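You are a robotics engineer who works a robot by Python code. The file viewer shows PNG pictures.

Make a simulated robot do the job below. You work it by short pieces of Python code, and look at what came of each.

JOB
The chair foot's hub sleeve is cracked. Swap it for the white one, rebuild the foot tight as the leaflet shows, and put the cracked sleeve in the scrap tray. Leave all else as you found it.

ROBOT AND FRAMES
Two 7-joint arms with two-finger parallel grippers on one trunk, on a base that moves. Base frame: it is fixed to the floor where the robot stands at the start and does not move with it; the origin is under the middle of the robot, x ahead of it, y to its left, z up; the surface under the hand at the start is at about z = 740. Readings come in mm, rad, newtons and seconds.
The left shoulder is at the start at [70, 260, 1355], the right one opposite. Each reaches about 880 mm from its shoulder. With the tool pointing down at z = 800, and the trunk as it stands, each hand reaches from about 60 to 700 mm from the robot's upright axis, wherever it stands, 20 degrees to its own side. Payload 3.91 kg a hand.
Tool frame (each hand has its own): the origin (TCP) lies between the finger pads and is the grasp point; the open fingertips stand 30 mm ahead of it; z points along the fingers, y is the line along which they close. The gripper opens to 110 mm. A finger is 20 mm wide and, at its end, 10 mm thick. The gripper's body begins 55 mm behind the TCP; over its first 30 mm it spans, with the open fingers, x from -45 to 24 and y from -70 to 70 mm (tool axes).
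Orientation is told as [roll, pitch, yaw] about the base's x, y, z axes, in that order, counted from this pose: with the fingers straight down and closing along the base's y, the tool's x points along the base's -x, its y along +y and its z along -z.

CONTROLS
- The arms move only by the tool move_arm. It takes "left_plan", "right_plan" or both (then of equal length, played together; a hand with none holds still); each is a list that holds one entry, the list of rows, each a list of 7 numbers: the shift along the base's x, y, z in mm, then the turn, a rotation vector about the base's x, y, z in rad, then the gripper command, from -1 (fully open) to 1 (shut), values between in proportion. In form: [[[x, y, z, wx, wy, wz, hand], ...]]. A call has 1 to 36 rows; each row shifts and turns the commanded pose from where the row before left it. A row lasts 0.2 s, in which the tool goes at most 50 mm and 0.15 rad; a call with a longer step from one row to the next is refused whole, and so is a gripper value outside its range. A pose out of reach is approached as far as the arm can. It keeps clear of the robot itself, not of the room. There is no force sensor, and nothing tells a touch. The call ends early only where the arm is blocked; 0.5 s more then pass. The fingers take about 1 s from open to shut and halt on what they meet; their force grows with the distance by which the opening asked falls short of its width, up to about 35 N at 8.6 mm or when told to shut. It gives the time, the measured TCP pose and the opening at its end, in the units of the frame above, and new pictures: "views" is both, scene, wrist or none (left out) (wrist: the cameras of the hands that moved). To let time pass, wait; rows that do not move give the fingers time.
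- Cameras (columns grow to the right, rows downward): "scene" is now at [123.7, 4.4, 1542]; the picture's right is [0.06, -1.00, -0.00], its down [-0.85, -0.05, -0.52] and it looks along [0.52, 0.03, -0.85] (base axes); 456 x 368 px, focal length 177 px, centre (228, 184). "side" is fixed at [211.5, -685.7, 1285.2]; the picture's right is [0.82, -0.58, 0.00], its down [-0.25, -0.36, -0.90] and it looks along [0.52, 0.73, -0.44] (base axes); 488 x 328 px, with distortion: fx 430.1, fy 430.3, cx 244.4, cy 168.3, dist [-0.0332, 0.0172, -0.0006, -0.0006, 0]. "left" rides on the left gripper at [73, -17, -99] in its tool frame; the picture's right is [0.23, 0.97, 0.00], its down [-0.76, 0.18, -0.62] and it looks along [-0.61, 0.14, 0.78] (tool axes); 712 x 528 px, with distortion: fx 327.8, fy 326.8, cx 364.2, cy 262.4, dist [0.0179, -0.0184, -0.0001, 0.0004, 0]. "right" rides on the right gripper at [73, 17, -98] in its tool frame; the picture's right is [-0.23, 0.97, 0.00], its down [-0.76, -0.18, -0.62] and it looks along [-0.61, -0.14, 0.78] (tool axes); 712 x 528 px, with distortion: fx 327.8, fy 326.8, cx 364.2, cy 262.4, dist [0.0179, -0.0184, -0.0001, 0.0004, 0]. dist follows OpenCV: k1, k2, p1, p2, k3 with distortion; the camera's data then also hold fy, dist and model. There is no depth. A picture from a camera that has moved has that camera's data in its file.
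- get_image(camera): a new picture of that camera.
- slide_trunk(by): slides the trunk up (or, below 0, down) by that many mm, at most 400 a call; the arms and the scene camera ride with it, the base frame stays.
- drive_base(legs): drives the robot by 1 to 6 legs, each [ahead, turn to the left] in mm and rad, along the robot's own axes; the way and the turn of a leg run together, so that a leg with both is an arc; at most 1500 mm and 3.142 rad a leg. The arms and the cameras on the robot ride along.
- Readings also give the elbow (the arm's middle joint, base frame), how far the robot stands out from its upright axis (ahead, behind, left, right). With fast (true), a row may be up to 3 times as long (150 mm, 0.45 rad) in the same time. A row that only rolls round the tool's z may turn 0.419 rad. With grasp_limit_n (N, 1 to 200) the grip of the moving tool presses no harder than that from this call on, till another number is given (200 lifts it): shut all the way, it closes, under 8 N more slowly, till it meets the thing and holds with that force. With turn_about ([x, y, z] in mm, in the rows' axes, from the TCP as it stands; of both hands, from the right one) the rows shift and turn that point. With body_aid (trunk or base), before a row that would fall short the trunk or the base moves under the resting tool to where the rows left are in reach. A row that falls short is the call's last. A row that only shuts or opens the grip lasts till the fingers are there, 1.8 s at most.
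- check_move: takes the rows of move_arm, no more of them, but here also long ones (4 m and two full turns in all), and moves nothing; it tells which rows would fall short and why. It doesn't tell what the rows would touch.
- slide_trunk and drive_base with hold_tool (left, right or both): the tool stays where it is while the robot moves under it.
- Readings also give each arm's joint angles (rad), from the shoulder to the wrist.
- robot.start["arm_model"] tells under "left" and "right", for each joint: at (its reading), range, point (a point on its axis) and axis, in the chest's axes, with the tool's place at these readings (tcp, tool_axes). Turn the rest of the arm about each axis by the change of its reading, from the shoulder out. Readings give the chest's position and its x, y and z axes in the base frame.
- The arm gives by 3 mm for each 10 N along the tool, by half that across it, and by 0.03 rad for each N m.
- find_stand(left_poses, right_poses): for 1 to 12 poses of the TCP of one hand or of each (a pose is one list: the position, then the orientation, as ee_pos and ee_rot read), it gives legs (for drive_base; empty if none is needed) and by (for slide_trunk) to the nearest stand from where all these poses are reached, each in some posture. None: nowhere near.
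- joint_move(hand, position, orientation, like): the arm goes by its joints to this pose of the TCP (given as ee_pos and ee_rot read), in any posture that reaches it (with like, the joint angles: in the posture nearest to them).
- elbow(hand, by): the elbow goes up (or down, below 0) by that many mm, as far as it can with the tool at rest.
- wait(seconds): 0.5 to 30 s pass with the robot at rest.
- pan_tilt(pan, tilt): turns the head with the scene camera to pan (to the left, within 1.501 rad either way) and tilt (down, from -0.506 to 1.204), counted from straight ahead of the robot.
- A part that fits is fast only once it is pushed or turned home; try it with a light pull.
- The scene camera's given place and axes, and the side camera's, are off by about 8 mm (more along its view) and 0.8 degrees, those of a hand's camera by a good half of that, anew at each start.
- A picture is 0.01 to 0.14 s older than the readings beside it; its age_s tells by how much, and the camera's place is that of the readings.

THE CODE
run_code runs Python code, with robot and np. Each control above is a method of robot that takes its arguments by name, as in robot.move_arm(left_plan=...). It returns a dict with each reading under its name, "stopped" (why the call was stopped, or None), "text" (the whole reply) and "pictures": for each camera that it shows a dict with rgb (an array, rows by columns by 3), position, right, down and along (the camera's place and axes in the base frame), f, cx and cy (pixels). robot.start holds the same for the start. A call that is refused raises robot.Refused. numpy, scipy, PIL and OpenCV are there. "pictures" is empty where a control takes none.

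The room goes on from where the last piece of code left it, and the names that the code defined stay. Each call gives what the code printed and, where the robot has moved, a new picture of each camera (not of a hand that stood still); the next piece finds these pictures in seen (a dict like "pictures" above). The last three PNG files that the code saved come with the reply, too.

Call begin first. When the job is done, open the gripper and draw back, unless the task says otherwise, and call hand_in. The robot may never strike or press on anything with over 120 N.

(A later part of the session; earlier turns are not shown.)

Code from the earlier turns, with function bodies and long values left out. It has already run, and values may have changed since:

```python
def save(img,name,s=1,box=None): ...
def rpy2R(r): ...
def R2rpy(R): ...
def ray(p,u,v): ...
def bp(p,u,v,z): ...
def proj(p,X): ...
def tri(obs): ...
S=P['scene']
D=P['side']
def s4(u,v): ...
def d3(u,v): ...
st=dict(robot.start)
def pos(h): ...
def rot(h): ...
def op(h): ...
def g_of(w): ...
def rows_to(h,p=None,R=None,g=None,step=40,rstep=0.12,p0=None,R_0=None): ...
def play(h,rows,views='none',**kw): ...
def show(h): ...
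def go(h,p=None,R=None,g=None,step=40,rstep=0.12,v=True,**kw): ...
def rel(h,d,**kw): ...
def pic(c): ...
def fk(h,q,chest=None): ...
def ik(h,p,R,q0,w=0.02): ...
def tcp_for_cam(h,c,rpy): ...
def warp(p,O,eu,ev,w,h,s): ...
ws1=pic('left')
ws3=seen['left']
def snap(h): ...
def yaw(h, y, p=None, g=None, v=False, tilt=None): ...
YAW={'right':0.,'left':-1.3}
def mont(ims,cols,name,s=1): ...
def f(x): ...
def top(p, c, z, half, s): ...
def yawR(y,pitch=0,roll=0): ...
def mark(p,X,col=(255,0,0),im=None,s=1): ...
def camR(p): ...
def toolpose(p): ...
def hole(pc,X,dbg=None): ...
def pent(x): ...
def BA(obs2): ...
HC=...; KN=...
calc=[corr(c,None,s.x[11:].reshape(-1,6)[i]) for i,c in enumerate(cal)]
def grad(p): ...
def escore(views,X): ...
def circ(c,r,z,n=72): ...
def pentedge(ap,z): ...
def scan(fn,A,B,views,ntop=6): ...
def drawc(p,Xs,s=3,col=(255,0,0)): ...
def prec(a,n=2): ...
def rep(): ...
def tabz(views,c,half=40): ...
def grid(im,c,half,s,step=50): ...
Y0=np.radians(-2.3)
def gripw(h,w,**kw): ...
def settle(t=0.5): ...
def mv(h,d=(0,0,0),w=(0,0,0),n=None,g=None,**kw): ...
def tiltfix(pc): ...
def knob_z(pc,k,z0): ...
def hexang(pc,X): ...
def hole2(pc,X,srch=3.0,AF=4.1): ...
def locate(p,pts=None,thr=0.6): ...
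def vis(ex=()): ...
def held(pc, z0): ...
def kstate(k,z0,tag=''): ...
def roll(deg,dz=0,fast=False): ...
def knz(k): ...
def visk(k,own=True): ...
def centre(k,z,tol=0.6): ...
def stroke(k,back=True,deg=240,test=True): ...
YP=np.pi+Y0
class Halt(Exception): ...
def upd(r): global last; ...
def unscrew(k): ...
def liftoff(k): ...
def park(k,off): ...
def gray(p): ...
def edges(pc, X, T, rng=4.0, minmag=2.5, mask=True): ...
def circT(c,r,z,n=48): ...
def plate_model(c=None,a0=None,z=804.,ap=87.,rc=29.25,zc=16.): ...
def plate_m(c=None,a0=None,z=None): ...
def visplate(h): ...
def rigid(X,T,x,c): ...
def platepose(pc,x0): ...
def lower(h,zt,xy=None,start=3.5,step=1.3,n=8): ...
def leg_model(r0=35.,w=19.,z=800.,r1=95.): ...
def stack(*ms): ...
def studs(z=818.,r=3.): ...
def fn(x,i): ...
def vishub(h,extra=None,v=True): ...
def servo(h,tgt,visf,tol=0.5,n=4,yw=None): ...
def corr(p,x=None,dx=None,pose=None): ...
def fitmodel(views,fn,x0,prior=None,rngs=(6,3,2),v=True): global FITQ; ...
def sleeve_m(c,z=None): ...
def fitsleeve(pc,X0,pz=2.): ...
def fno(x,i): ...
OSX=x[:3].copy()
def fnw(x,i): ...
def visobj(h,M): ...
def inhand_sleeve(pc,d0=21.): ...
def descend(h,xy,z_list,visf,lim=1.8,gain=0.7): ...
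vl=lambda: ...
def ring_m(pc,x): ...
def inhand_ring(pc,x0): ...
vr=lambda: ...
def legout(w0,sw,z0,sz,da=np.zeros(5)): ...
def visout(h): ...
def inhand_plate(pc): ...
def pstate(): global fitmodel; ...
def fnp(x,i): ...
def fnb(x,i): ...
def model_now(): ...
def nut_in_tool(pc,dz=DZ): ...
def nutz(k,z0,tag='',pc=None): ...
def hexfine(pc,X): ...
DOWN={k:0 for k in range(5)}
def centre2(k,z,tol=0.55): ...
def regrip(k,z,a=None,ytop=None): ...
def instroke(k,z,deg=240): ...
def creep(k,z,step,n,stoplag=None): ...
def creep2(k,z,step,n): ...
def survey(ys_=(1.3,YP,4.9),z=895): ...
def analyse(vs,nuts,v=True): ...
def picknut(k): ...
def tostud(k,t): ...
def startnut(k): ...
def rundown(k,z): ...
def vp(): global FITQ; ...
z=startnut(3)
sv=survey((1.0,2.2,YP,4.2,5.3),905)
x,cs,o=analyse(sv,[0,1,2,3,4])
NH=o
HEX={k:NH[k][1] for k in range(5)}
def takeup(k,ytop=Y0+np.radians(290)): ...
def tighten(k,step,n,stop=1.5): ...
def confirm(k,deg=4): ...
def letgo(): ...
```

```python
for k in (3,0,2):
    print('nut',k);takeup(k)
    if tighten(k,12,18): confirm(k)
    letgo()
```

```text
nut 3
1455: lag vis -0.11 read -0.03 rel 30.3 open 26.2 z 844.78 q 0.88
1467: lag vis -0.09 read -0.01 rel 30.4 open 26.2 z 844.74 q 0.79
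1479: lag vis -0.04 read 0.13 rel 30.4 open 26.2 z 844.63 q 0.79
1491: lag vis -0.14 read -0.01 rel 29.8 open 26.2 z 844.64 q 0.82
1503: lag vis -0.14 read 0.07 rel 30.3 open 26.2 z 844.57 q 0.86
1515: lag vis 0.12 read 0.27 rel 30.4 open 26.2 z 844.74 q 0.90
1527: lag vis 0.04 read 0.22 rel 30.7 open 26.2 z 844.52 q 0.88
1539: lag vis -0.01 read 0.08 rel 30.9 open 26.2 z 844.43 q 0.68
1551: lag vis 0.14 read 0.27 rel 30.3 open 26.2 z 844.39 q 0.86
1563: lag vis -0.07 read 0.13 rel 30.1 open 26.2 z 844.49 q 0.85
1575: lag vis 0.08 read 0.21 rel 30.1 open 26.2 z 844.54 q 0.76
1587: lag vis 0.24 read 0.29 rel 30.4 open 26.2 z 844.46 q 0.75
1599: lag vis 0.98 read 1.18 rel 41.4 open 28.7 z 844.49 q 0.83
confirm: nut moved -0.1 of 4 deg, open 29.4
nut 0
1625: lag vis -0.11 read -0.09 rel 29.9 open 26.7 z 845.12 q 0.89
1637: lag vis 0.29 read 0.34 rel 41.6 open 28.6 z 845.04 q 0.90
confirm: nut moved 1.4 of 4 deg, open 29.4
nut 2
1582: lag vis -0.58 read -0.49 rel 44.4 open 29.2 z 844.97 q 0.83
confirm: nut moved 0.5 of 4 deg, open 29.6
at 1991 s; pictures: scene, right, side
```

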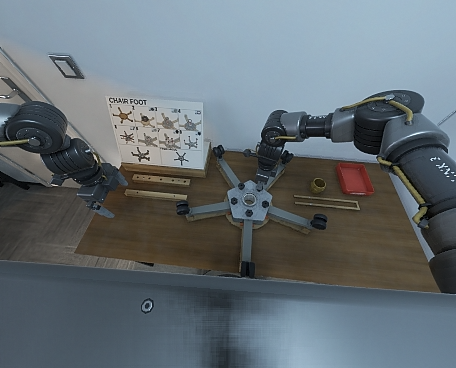

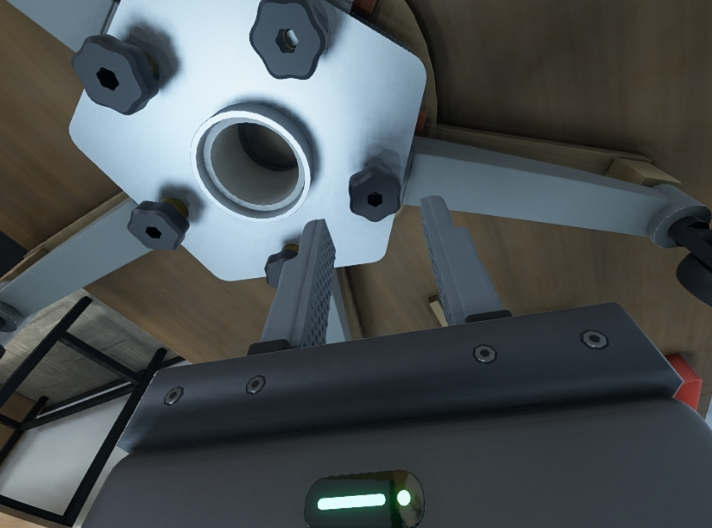

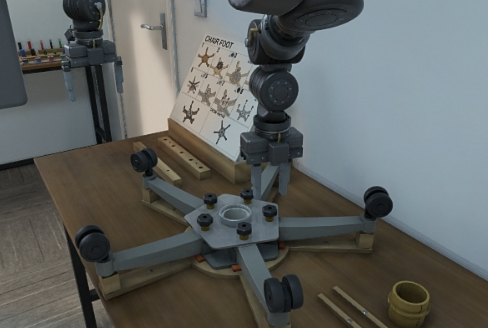

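```python
for k in (4,1,3,0):
    a0=HEX[k];print('nut',k);takeup(k)
    if tighten(k,8,10): pass
    print('  turned on by %.1f'%((a0-HEX[k]+30)%60-30));letgo()
sv=survey((1.0,2.2,YP,4.2,5.3),905)
x,cs,o=analyse(sv,[0,1,2,3,4]);print({k:round(float(v),1) for k,v in HEX.items()})
mont([top(cs[1],HC,820,110,3),top(calc[2],HC,820,110,3)],2,'a.png')
```

```text
nut 4
1638: lag vis -0.36 read -0.31 rel 39.1 open 28.4 z 844.82 q 0.85
  turned on by 0.7
nut 1
1650: lag vis -0.55 read -0.48 rel 39.9 open 28.1 z 845.95 q 0.86
  turned on by -0.1
nut 3
1614: lag vis 0.13 read 0.15 rel 39.5 open 28.2 z 844.86 q 0.89
  turned on by 0.1
nut 0
1652: lag vis -0.40 read -0.37 rel 41.2 open 28.8 z 844.26 q 0.87
  turned on by -1.5
fit n 870 med px 0.19 inl 0.87
plate [0.15, 0.11, -0.9, 0.4, -0.75, -5.17] mean tool shift [0.73, 1.09, -0.6, 0.12, -0.25, -1.15]
 nut 0 [0.16, 0.62, -1.02] above plate 27.48 hex 23.4 5 [[-0.1, -0.1], [-0.1, 0.1], [0.1, 0.0], [0.1, -0.0], [-0.0, -0.1]]
 nut 1 [-0.3, 0.32, -1.08] above plate 27.42 hex -4.5 3 [[-0.0, 0.1], [0.1, -0.0], [-0.1, -0.0]]
 nut 2 [-0.15, -0.23, -0.74] above plate 27.70 hex 1.5 3 [[-0.0, -0.0], [-0.1, -0.0], [0.0, 0.0]]
 nut 3 [0.4, -0.24, -0.83] above plate 27.57 hex 27.9 3 [[0.0, -0.1], [-0.1, 0.0], [-0.0, 0.0]]
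 nut 4 [0.58, 0.29, -0.95] above plate 27.49 hex 4.8 5 [[-0.0, -0.1], [0.0, 0.0], [0.0, 0.2], [0.0, -0.2], [0.1, 0.1]]
{0: 24.5, 1: -4.3, 2: 1.9, 3: 28.9, 4: 4.5}
at 2053 s; pictures: scene, right, side, a.png
```

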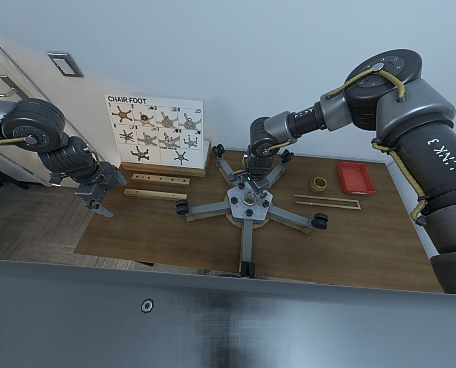

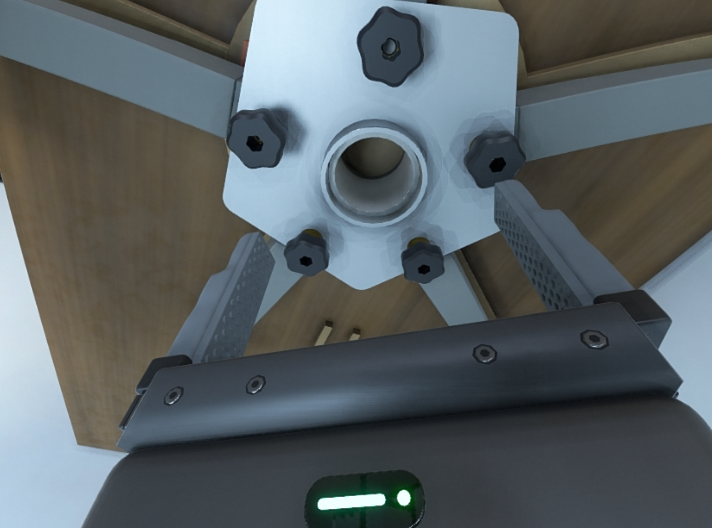

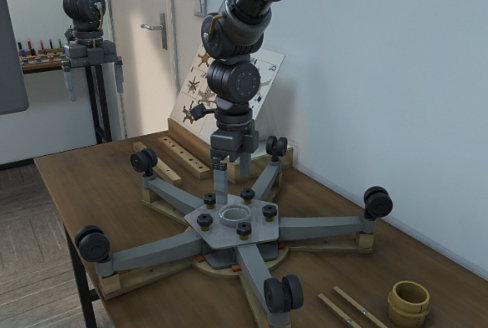

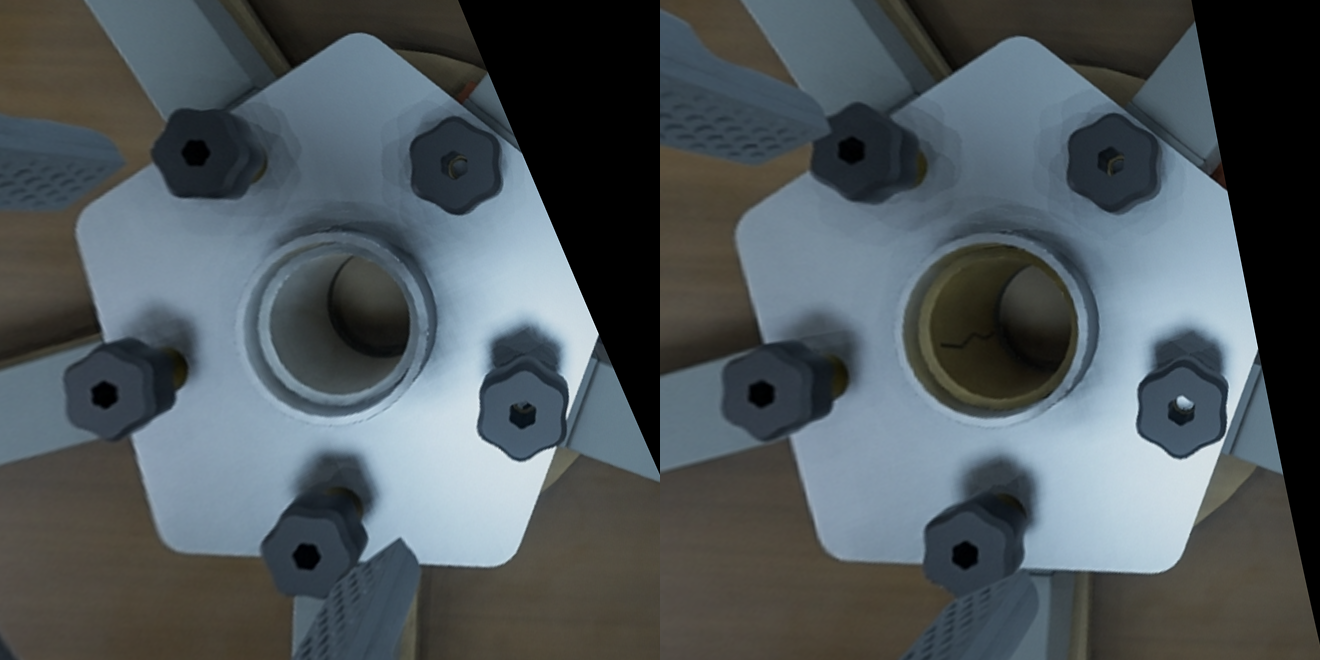

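```python
yaw('right',5.3,[632,-62,970]);yaw('right',5.3,[720,-400,960]);settle();t1=corr(snap('right'))
yaw('right',3.6,[740,-480,940],v=True);settle();t2=corr(snap('right'));print(st['right_elbow'],st['chest position'])
mont([grid(top(v,[820,-580],z,150,2.2),[820,-580],150,2.2) for z in (743,785) for v in (t1,t2)],2,'a.png')
for pp in ([790,-590,815],[815,-600,815]):
    print(robot.check_move(right_plan=[rows_to('right',pp,[0,0,3.6],step=50)])['text'])
    print(robot.find_stand(right_poses=[[*pp,0,0,3.6],[pp[0],pp[1],900,0,0,3.6]])['text'])
```

```text
right pos [ 739.4 -478.7  939.6] rpy [-0.002, 0.0, -2.684] open 109.7 q [1.539, 0.744, -2.012, 1.065, -1.148, 0.201, -1.66] t 2059.9
[516.7, -493.4, 1293.5] [151.9, 0.1, 1316.1]
right hand would fall short: row 3, 4 (row 3: joint 3 at its end (1 is at the shoulder); short by 24.0 mm and 0.0 rad; the last pose is in reach with the trunk moved by -100.0 mm; with body_aid the robot looks for a place from which the rows are in reach)
legs: [[0.0, -0.785], [212.1, 0.0], [0.0, 0.785]]
by: 0.0
right hand would fall short: row 3, 4 (row 3: joint 3 at its end (1 is at the shoulder); short by 46.0 mm and 0.0 rad; the last pose is in reach with the trunk moved by -200.0 mm; with body_aid the robot looks for a place from which the rows are in reach)
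legs: [[0.0, -0.464], [167.7, 0.0], [0.0, 0.464]]
by: -100.0
at 2060 s; pictures: scene, right, side, a.png
```

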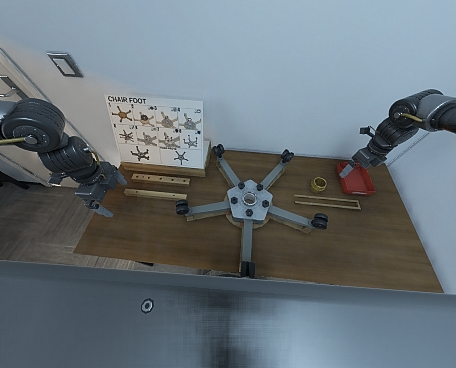

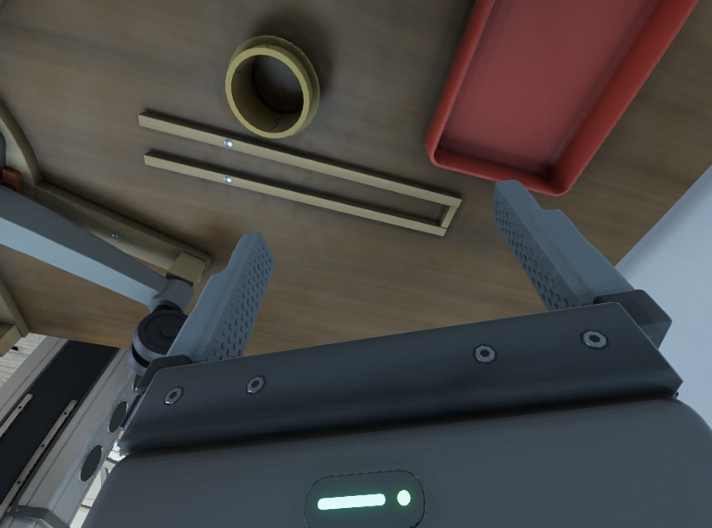

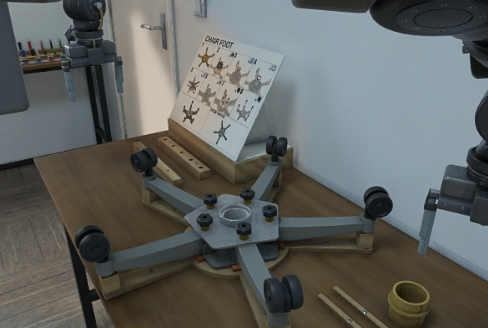

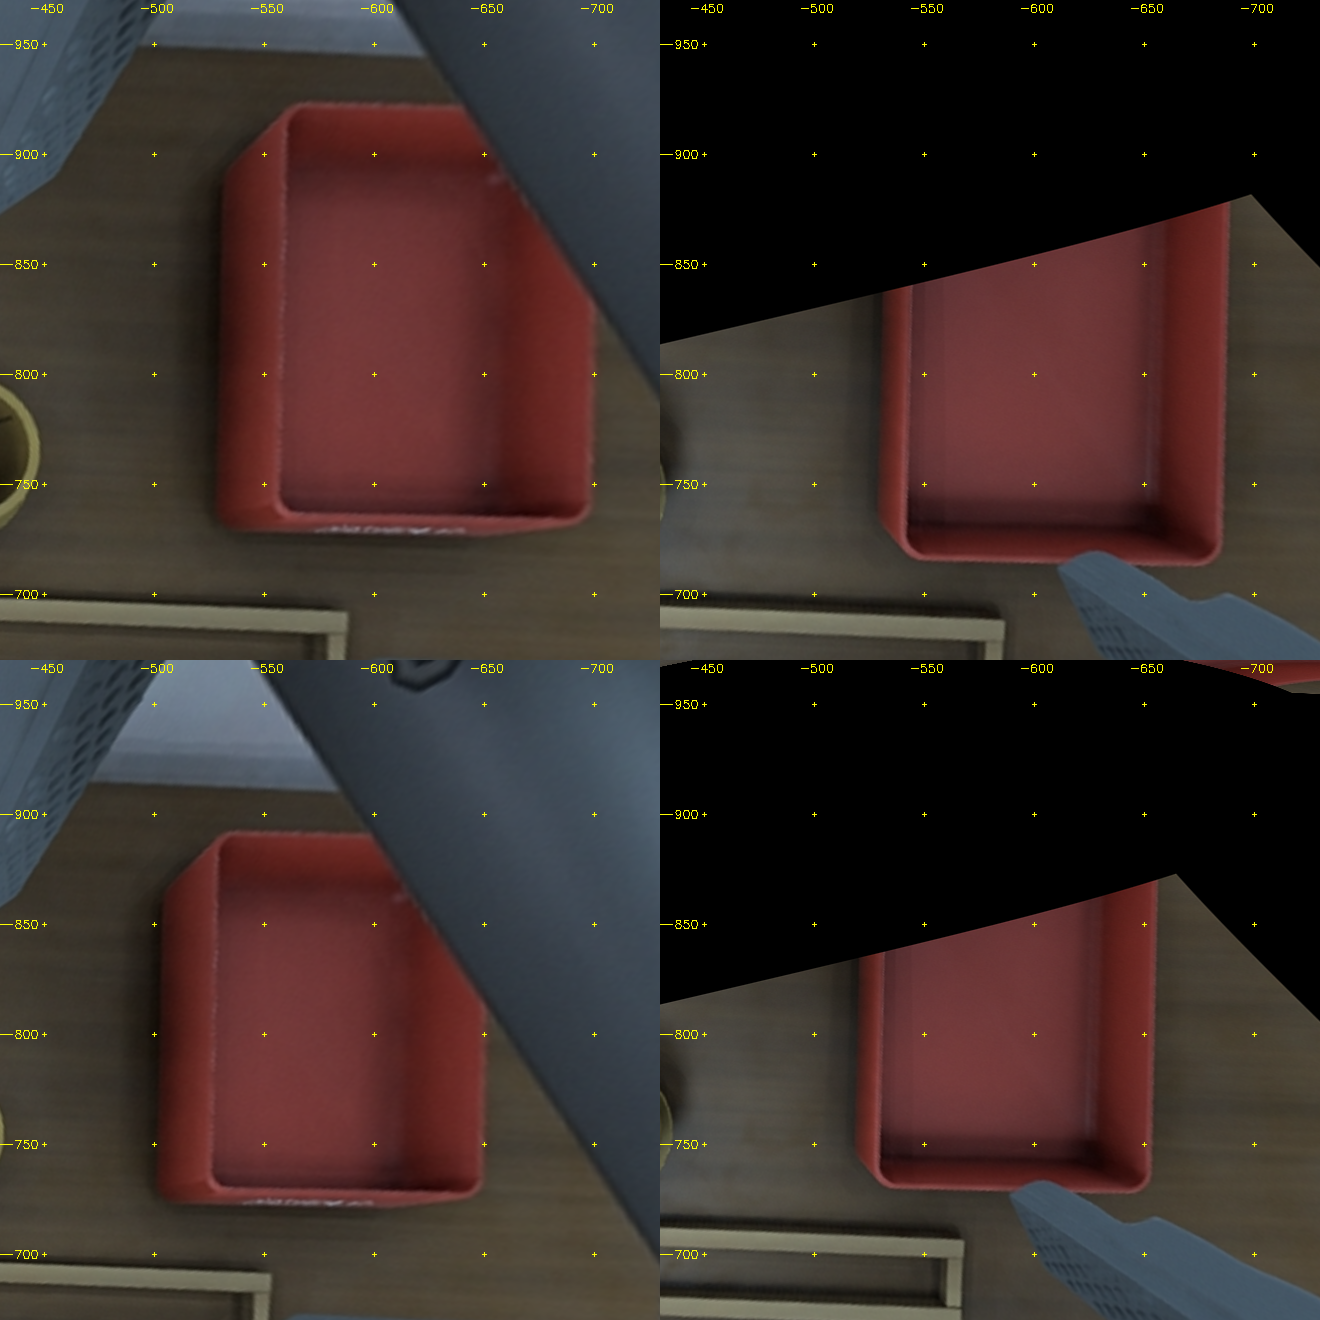

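```python
yaw('right',2.62,[730,-420,930],g=g_of(80))
upd(robot.slide_trunk(by=-60,hold_tool='both'));print(st['chest position'])
settle();pc=corr(snap('right'));OS2=fitsleeve(pc,OSX,0.5);print(OS2,FITQ)
RT=yawR(2.62,0.35);print(RT[:,2]*100)
gp=np.r_[OS2[:2],OSX[2]-5]-RT@[0,0,23]
tp_=np.array([797,-592,OSX[2]-5+3])-RT@[0,0,23]
rows=rows_to('right',gp+[0,0,50],RT);p0=gp+[0,0,50]
for q in (gp,gp+[0,0,80],tp_+[0,0,80],tp_):
    rows+=rows_to('right',q,RT,p0=p0,R_0=RT);p0=q
print(len(rows),robot.check_move(right_plan=[rows])['text'])
go('right',gp+[0,0,40],RT)
OM=sleeve_m(OS2[:2],OSX[2])
for it in range(3):
    settle();pc=visobj('right',OM);e=gp-pc['tp'];print(e)
    if np.linalg.norm(e)<1: break
    mv('right',e,n=max(1,int(np.linalg.norm(e)/10)))
print(gripw('right',0));mv('right',[0,0,15],n=3);settle();pc=corr(snap('right'));print(fitsleeve(pc,OS2+[0,0,15]),FITQ,pc['tp']-gp)
```

```text
[152.5, -0.4, 1258.1]
[ 753.1 -400.5  791.9] 0.9895833333333334
[ 29.7 -17.1 -93.9]
14 every row is in reach
right pos [ 745.1 -399.5  847.8] rpy [0.0, 0.348, 2.614] open 79.7 q [1.396, 0.766, -1.838, 1.477, -1.049, -0.419, -0.365] t 2065.4
fit n 96 med px 0.18 inl 0.89
[  2.1   2.6 -39.6]
fit n 13 med px 0.43 inl 0.54
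[-1.5 -1.1 -0. ]
fit n 15 med px 0.61 inl 0.33
[-2.5 -1.  -0.1]
0.0
[ 752.3 -399.3  807. ] 0.375 [-2.4  0.5 14. ]
at 2072 s; pictures: scene, right, side
```

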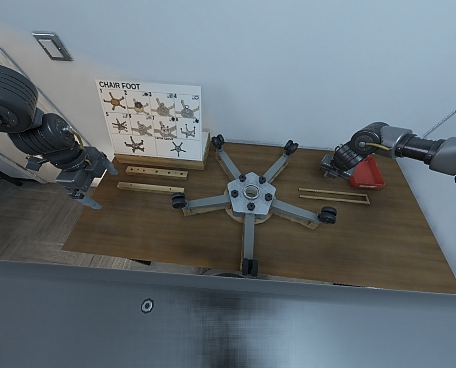

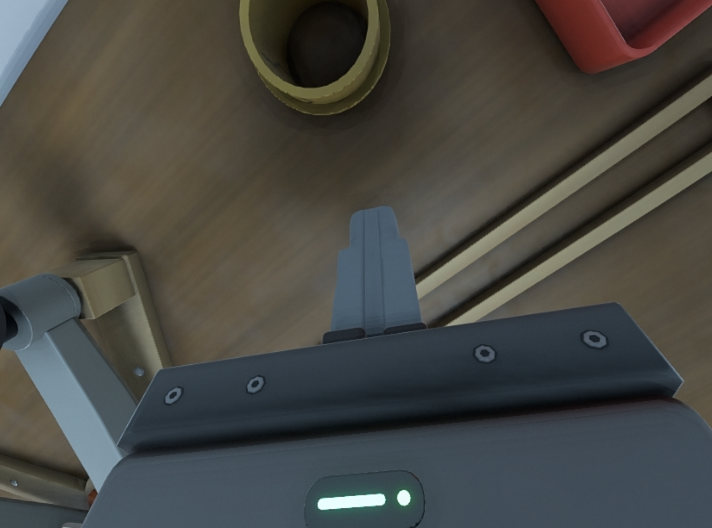

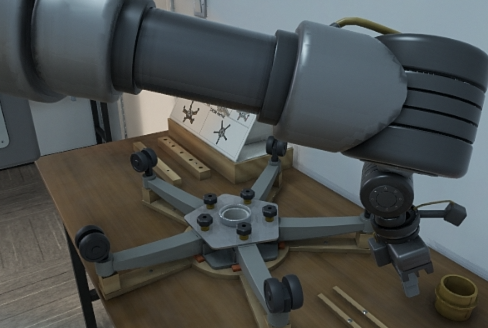

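```python
show('right');print(st['right_elbow'],st['chest position'])
print(bp(pc,312,30,791.6))
mv('right',[0,0,70],n=4);gripw('right',110);settle();show('right')
pc=corr(snap('right'));save(grid(top(pc,[790,-440],791.6,120,4),[790,-440],120,4),'a.png')
sc=pic('scene');save(sc['rgb'],'b.png',5,(270,120,430,250))
```

```text
right pos [ 744.3 -396.6  822.5] rpy [-0.002, 0.348, 2.616] open 0.0 q [1.342, 0.747, -1.838, 1.435, -0.997, -0.435, -0.396] t 2071.9
[510.9, -494.7, 1179.9] [151.1, 0.1, 1253.2]
[ 830.1 -435.9  791.6]
right pos [ 744.7 -396.5  892.2] rpy [-0.003, 0.349, 2.614] open 109.4 q [1.463, 0.791, -1.784, 1.55, -1.173, -0.401, -0.312] t 2075.0
at 2075 s; pictures: scene, right, side, a.png, b.png
```

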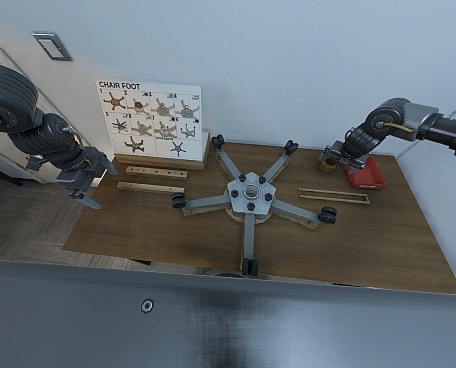

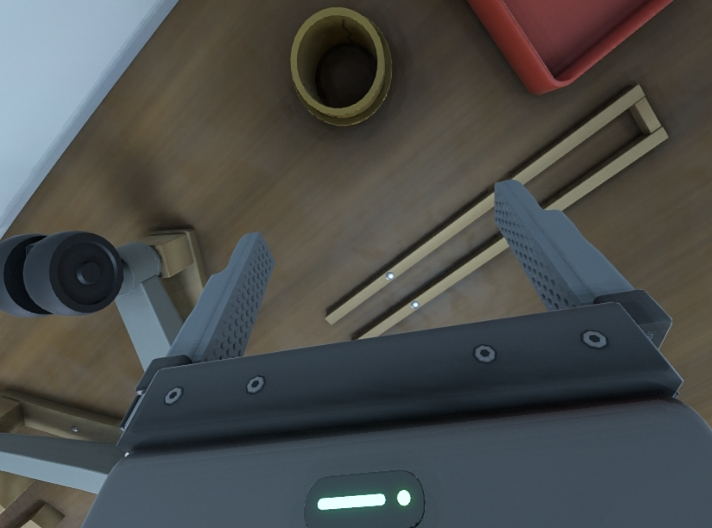

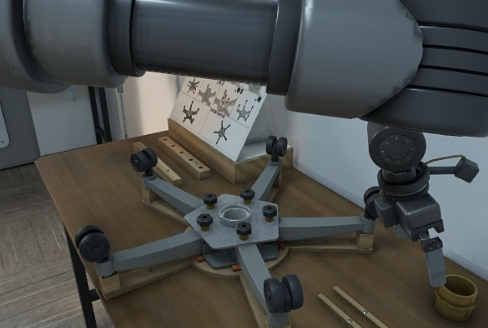

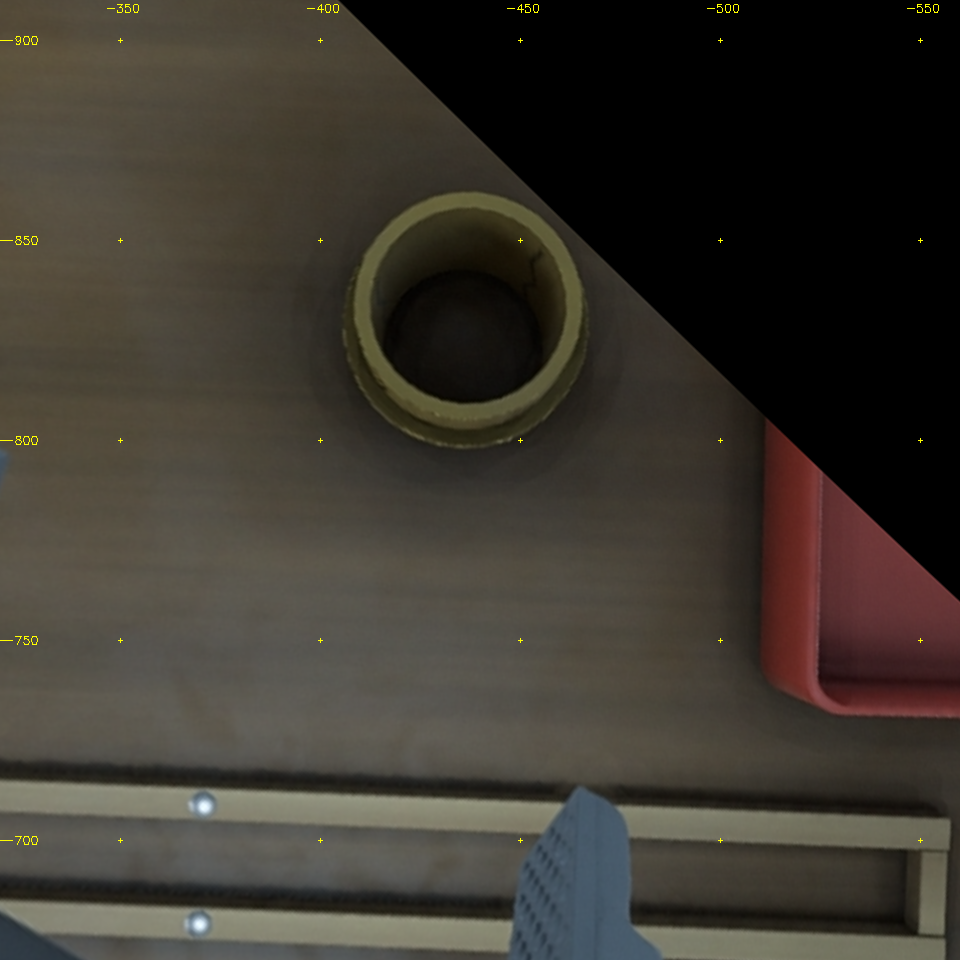

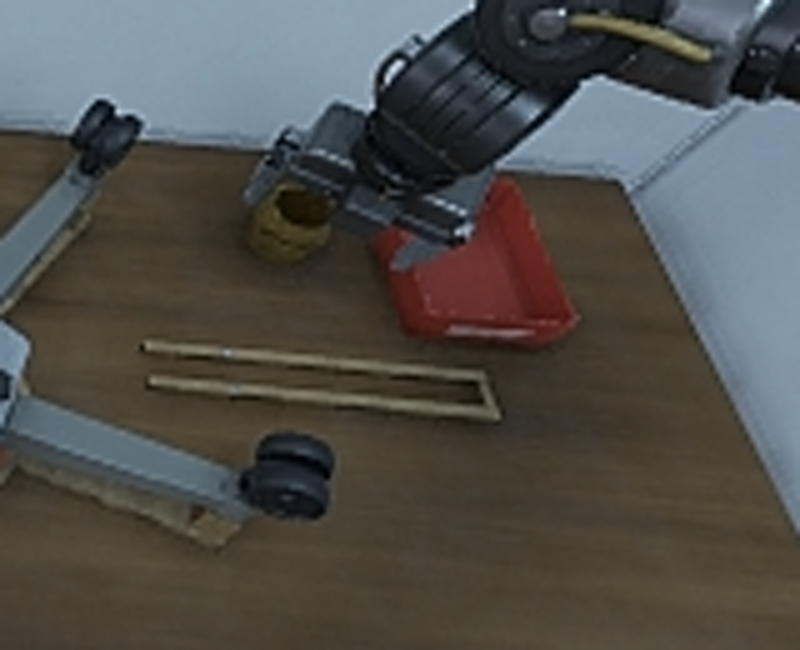

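```python
OS3=fitmodel([pc],lambda x,i:(pc,*sleeve_m(x[:2],x[2])),np.array([833,-437.5,791.6]),np.array([3,3,1.]),rngs=(6,3,2));print(OS3)
go('right',[740,-410,900],yawR(2.62,0.0));YAW['right']=2.62
yaw('left',-1.57,[520,400,900],v=True)
upd(robot.slide_trunk(by=-90,hold_tool='both'));print(st['chest position']);show('right');show('left')
RV=yawR(2.9);gp=np.r_[OS3[:2],OSX[2]+18];tp_=np.array([792,-590,OSX[2]+21])
rows=rows_to('right',gp+[0,0,70],RV);p0=gp+[0,0,70]
for q in (gp,gp+[0,0,70],tp_+[0,0,70],tp_):
    rows+=rows_to('right',q,RV,p0=p0,R_0=RV);p0=q
print(len(rows),robot.check_move(right_plan=[rows])['text'])
```

```text
fit n 96 med px 0.18 inl 0.92
[ 833.8 -437.   791. ]
right pos [ 740.7 -408.7  900.4] rpy [0.002, 0.001, 2.618] open 109.4 q [1.489, 0.712, -1.794, 1.201, -1.292, 0.038, -0.545] t 2076.2
left pos [522.8 399.2 900.5] rpy [0.001, -0.003, -1.573] open 109.8 q [1.7, 1.087, -2.173, 2.18, -1.126, -0.222, 1.023] t 2078.0
[150.8, -0.3, 1172.8]
right pos [ 739.9 -409.3  902. ] rpy [0.002, -0.001, 2.618] open 109.4 q [1.651, 0.742, -1.765, 1.281, -1.456, 0.096, -0.508] t 2080.0
left pos [522.5 399.1 902.6] rpy [0.001, -0.004, -1.571] open 109.8 q [1.929, 1.134, -2.08, 2.306, -1.332, -0.012, 1.131] t 2080.0
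13 right hand would fall short: row 10, 11, 13 (row 10: joint 3 at its end (1 is at the shoulder); short by 40.0 mm and 0.0 rad; another posture of the arm reaches the last pose; with body_aid the robot looks for a place from which the rows are in reach)
at 2080 s; pictures: scene, right, left, side
```

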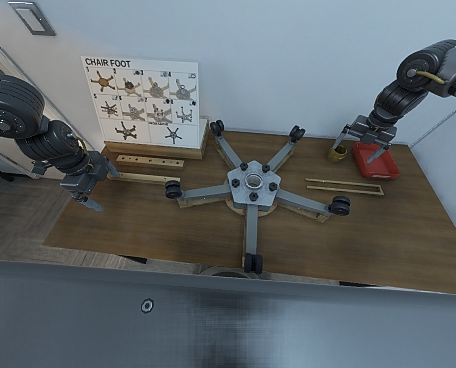

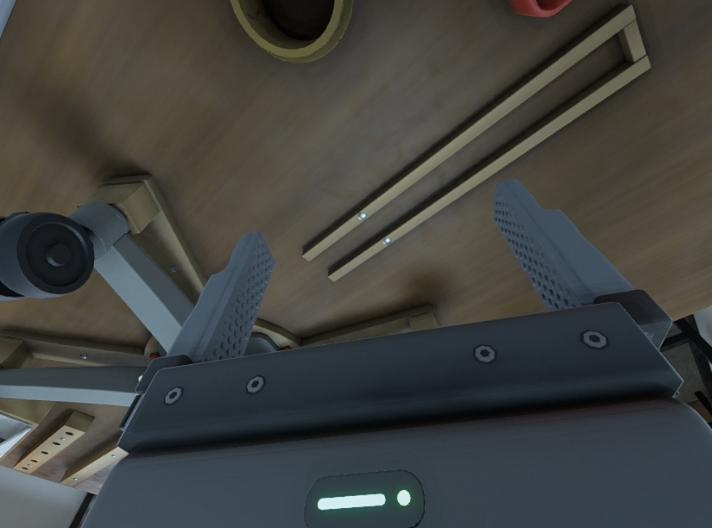

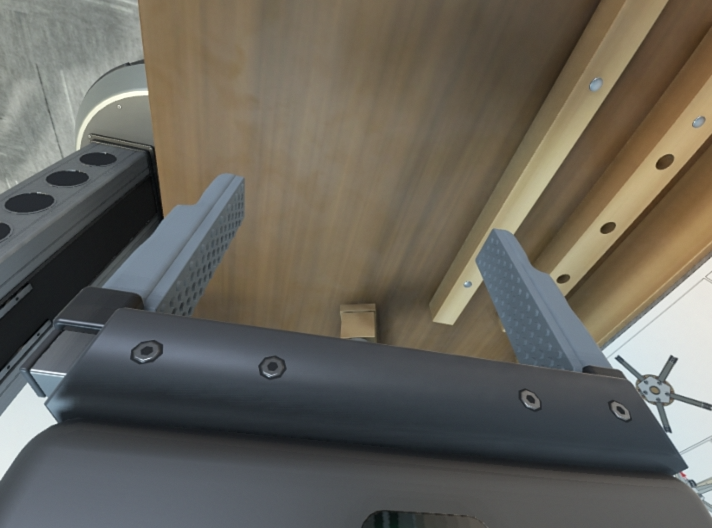

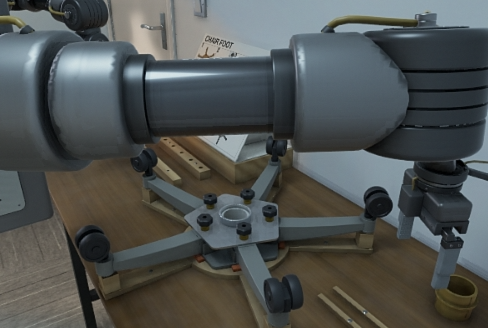

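```python
for z in (150,250,350): print(z,bp(ws1,63,91,z),bp(ws1,168,150,z),bp(ws3,304,141,z),bp(ws3,359,181,z))
print(tri([(ws1,63,91),(ws3,359,181)]))
lp=seen['left'];print([bp(lp,155,148,z)-[151,0,0] for z in (150,250,350)],bp(lp,160,220,740))
```

```text
150 [-121.8 -178.7  150. ] [ 148.2 -210.9  150. ] [-137.    70.7  150. ] [-135.1 -180.1  150. ]
250 [ -58.1 -121.4  250. ] [ 183.5 -150.2  250. ] [-59.  103.3 250. ] [ -57.3 -120.3  250. ]
350 [  5.6 -64.1 350. ] [218.8 -89.5 350. ] [ 19.  135.8 350. ] [ 20.5 -60.5 350. ]
(array([ -61. , -123.6,  245.4]), [[0.0, -0.2], [0.1, 0.1]])
[array([-104.2,   55.9,  150. ]), array([-50.2, 104.9, 250. ]), array([  3.7, 153.9, 350. ])] [358.7 275.4 740. ]
at 2080 s; pictures: none, as the robot has not moved
```

```python
upd(robot.slide_trunk(by=70));rel('right',[-40,0,0])
upd(robot.drive_base(legs=[[80,0]]));print(st['robot x, y, heading'],st['chest position']);show('right')
rows=rows_to('right',gp+[0,0,70],RV);p0=gp+[0,0,70];tp_=np.array([805,-593,OSX[2]+21])
for q in (gp,gp+[0,0,80],tp_+[0,0,80],tp_):
    rows+=rows_to('right',q,RV,p0=p0,R_0=RV);p0=q
print(len(rows),robot.check_move(right_plan=[rows])['text'])
yaw('right',2.9,gp+[0,0,60],v=True);settle();pc=corr(snap('right'));OS4=fitsleeve(pc,OS3,0.7);print(OS4,FITQ)
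```

```text
right pos [ 700.7 -410.   970.2] rpy [0.002, -0.001, 2.618] open 109.4 q [1.709, 0.836, -1.85, 1.522, -1.4, 0.098, -0.365] t 2082.2
[232.5, -0.5, -0.003] [229.4, -0.2, 1245.4]
right pos [ 778.  -411.   971.2] rpy [0.002, 0.001, 2.62] open 109.4 q [1.707, 0.838, -1.85, 1.524, -1.401, 0.099, -0.365] t 2083.9
13 every row is in reach
right pos [ 835.4 -438.   869.5] rpy [-0.002, -0.001, 2.899] open 109.4 q [1.525, 0.661, -1.986, 1.044, -1.162, 0.187, -0.897] t 2085.5
[ 833.2 -438.4  790.6] 1.0
at 2086 s; pictures: scene, right, left, side
```

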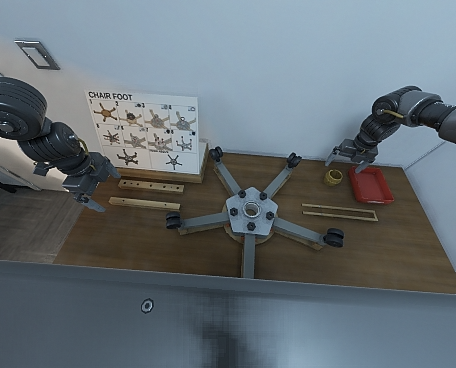

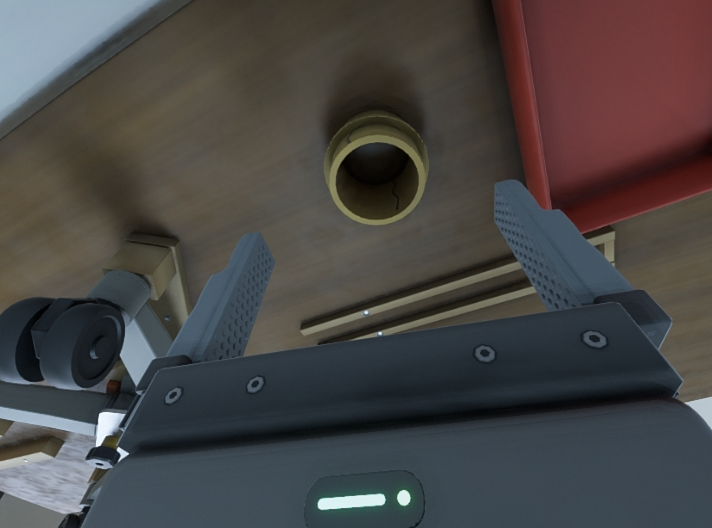

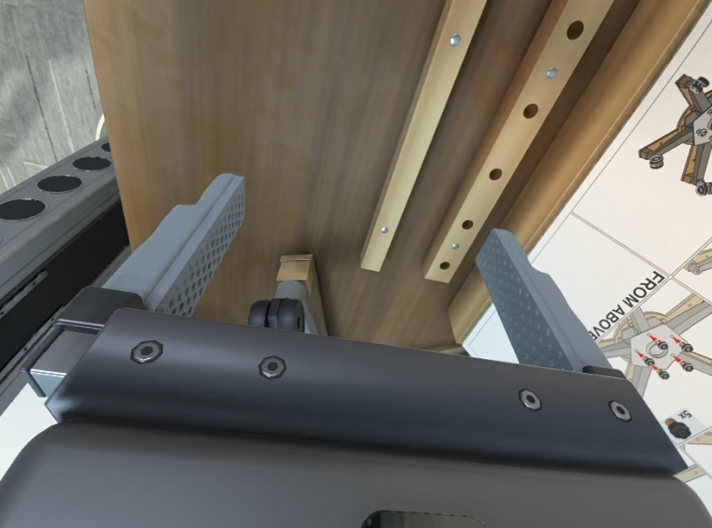

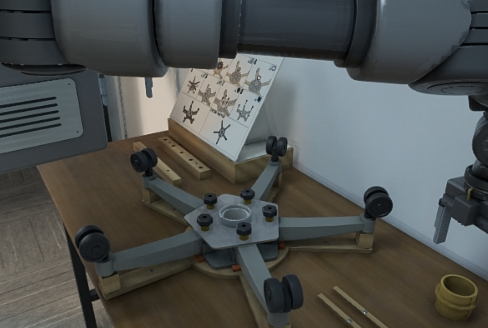

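```python
gripw('right',92);ok=True
for dz in (60,45,33,24,19):
    mv('right',np.r_[OS4[:2],OS4[2]+dz]-pc['tp'],n=3);settle();pc=corr(snap('right'));s=fitsleeve(pc,OS4,0.7);print(dz,pc['tp'],s,FITQ)
    if FITQ<0.7 or np.linalg.norm(s-OS4)>3: ok=False;break
if ok:
    gripw('right',66);print(gripw('right',0,grasp_limit_n=20));settle();mv('right',[0,0,15],n=3);settle();pc=corr(snap('right'))
    TS=inhand_sleeve(pc,19);print(TS,FITQ,op('right'))
```

```text
60 [ 834.9 -437.4  850.3] [ 834.8 -436.9  791.2] 0.9791666666666666
45 [ 832.6 -438.8  835.2] [ 834.3 -438.3  790.9] 0.9583333333333334
33 [ 832.5 -437.2  822.5] [ 834.  -437.6  790.6] 0.9270833333333334
24 [ 832.3 -438.1  814.5] [ 834.  -437.5  790.4] 0.96875
19 [ 832.4 -439.4  810.5] [ 833.6 -438.1  790.7] 0.9375
55.9
[ 0.6 -0.  19.4] 0.8404255319148937 55.9
at 2098 s; pictures: scene, right, side
```

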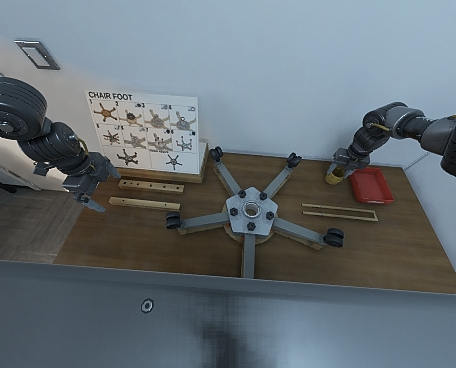

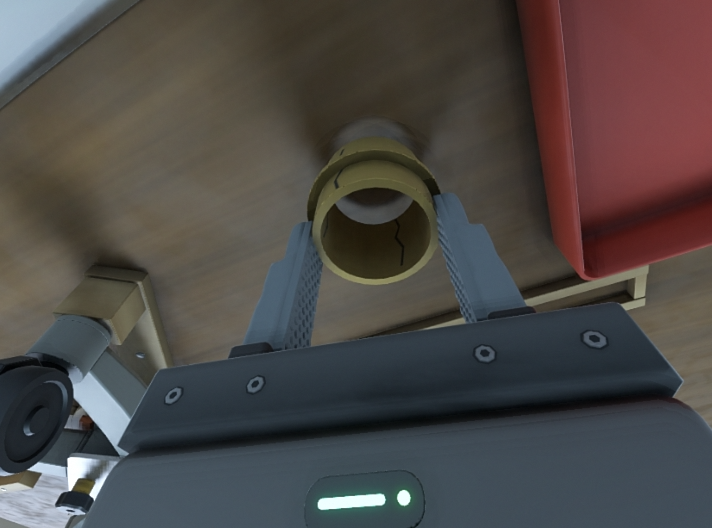

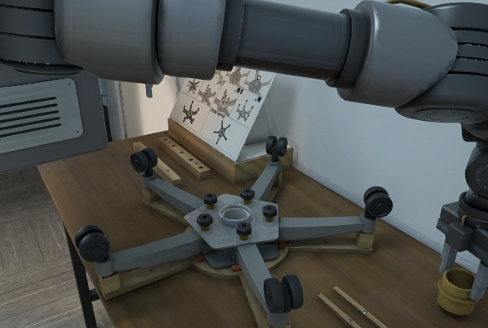

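```python
yaw('right',2.9,[825,-440,890]);yaw('right',2.9,[808,-593,890],v=True);settle();print(st['right_elbow'])
pc=corr(snap('right'));print(inhand_sleeve(pc,19.4),FITQ)
save(grid(top(pc,[808,-593],777,120,3.5),[808,-593],120,3.5),'a.png')
```

```text
right pos [ 809.7 -593.3  891.4] rpy [0.0, -0.002, 2.893] open 55.9 q [1.58, 0.766, -2.182, 0.728, -1.143, 0.445, -1.264] t 2101.0
[591.8, -504.0, 1223.8]
[ 0.5 -0.1 19.5] 0.7894736842105263
at 2102 s; pictures: scene, right, side, a.png
```

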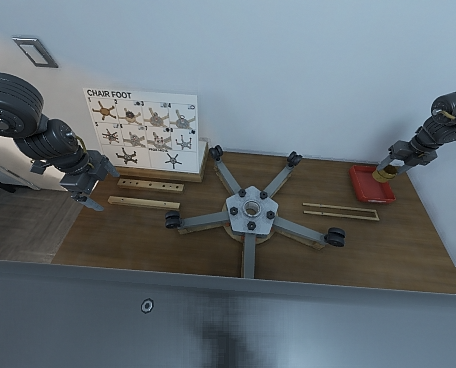

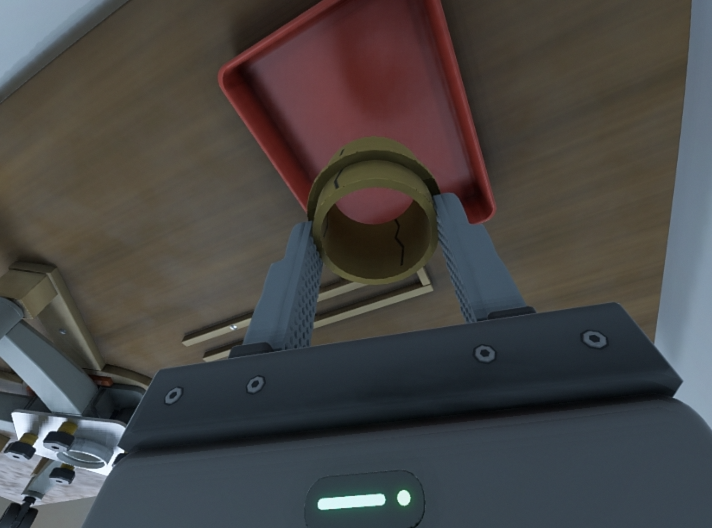

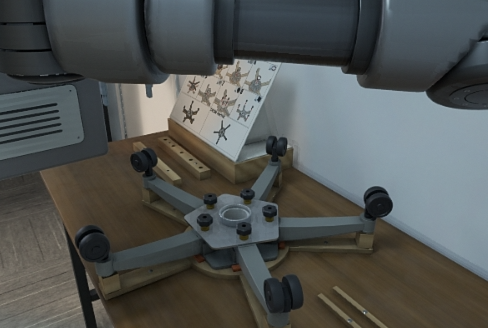

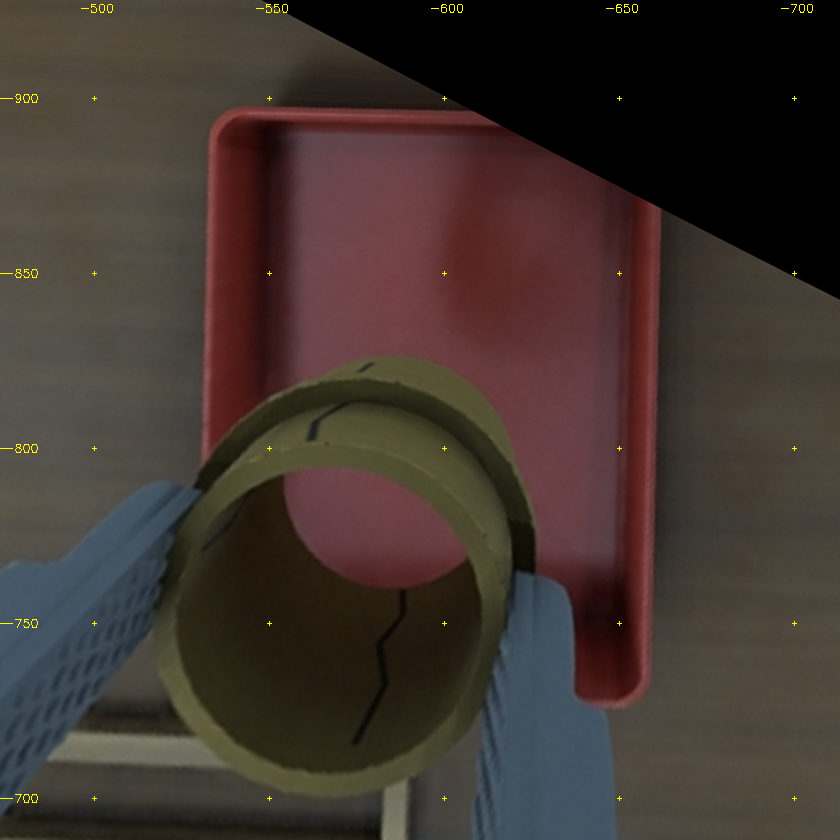

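```python
yaw('right',2.9,[806,-595,840],v=True)
p=lower('right',813.5,np.array([806,-595.]),start=5,n=9)
mv('right',[0,0,1]);gripw('right',62);gripw('right',76,grasp_limit_n=200);mv('right',[0,0,60],n=4);settle()
pc=corr(snap('right'));print(fitsleeve(pc,np.array([806,-595,p['tp'][2]-19.4])),FITQ)
```

```text
right pos [ 804.2 -594.   838.5] rpy [-0.003, -0.002, 2.903] open 55.9 q [1.454, 0.731, -2.18, 0.644, -1.044, 0.473, -1.262] t 2102.4
[ 806.9 -595.7  818.9] [0.002, 0.009, 2.905]
  817.6 [ 805.7 -596.5  817.6]
  816.3 [ 806.2 -596.8  816.2]
  815.0 [ 806.4 -596.3  816.3]
  813.7 [ 807.  -596.2  813.5]
  812.4 [ 806.1 -594.9  813.5]
  811.1 [ 805.9 -595.   813.3]
[ 805.3 -595.9  795.4] 0.9895833333333334
at 2114 s; pictures: scene, right, side
```

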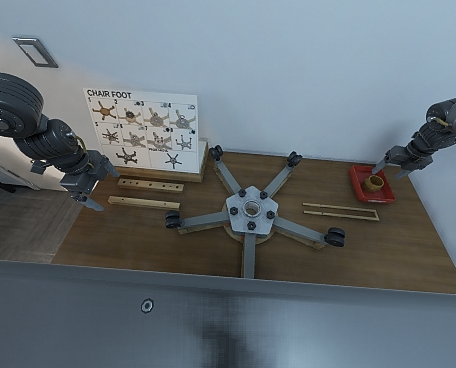

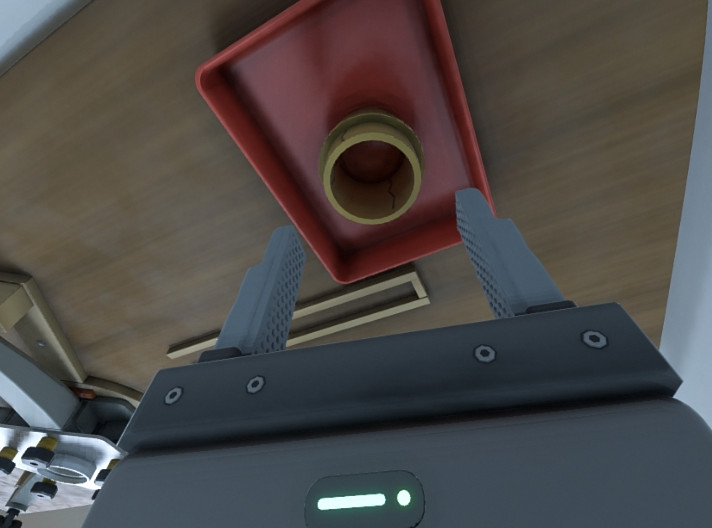

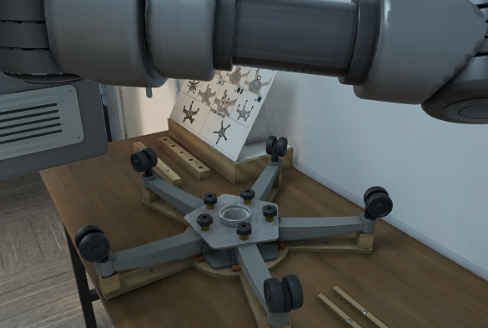

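```python
yaw('right',2.9,[790,-560,930],g=-1);yaw('right',2.9,[720,-400,950])
upd(robot.slide_trunk(by=70));upd(robot.drive_base(legs=[[-80,0]]));print(st['robot x, y, heading'],st['chest position'])
yaw('right',2.9,[632,-62,960])
sv=survey((YP,2.2,1.0),905);x,cs,o=analyse(sv,[0,1,2,3,4])
save(sv[0]['rgb'][:340],'a.png',2)
yaw('right',1.0,[632,-62,1000]);yaw('right',1.0,[590,-330,1020])
upd(robot.slide_trunk(by=40));upd(robot.drive_base(legs=[[-150,0]]));show('right');show('left')
sd=pic('side');sc=pic('scene')
mont([D['rgb'],sd['rgb']],2,'b.png',1.5)
mont([S['rgb'][70:270,90:430],sc['rgb'][70:270,90:430]],1,'c.png',3)
```

```text
[154.2, 0.2, 0.006] [154.4, -0.1, 1306.7]
fit n 502 med px 0.20 inl 0.87
plate [0.16, 0.07, -0.65, 0.32, -0.06, -4.81] mean tool shift [0.82, 1.24, -0.27, 0.25, -0.1, -1.16]
 nut 0 [0.14, 0.6, -0.82] above plate 27.39 hex 24.5 3 [[0.1, -0.1], [-0.0, 0.1], [0.0, -0.0]]
 nut 1 [-0.26, 0.25, -0.55] above plate 27.67 hex -4.3 2 [[0.1, -0.1], [0.0, 0.1]]
2 few views [(np.float64(1.1063652830819288), np.float64(2.8598968801735))]
 nut 3 [0.46, -0.36, -0.62] above plate 27.56 hex 28.3 2 [[-0.0, 0.1], [-0.0, -0.1]]
 nut 4 [0.66, 0.26, -0.66] above plate 27.52 hex 5.0 3 [[0.0, 0.0], [-0.0, 0.0], [-0.0, -0.0]]
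right pos [ 440.5 -328.6 1059.8] rpy [0.003, -0.002, 1.005] open 109.7 q [1.845, 0.852, -2.059, 2.126, -1.236, 0.009, 1.799] t 2134.5
left pos [ 372.2  399.3 1081.5] rpy [0.002, -0.003, -1.57] open 109.8 q [1.957, 1.134, -2.08, 2.316, -1.346, 0.012, 1.141] t 2134.5
at 2134 s; pictures: scene, right, left, side, a.png, b.png, c.png
```

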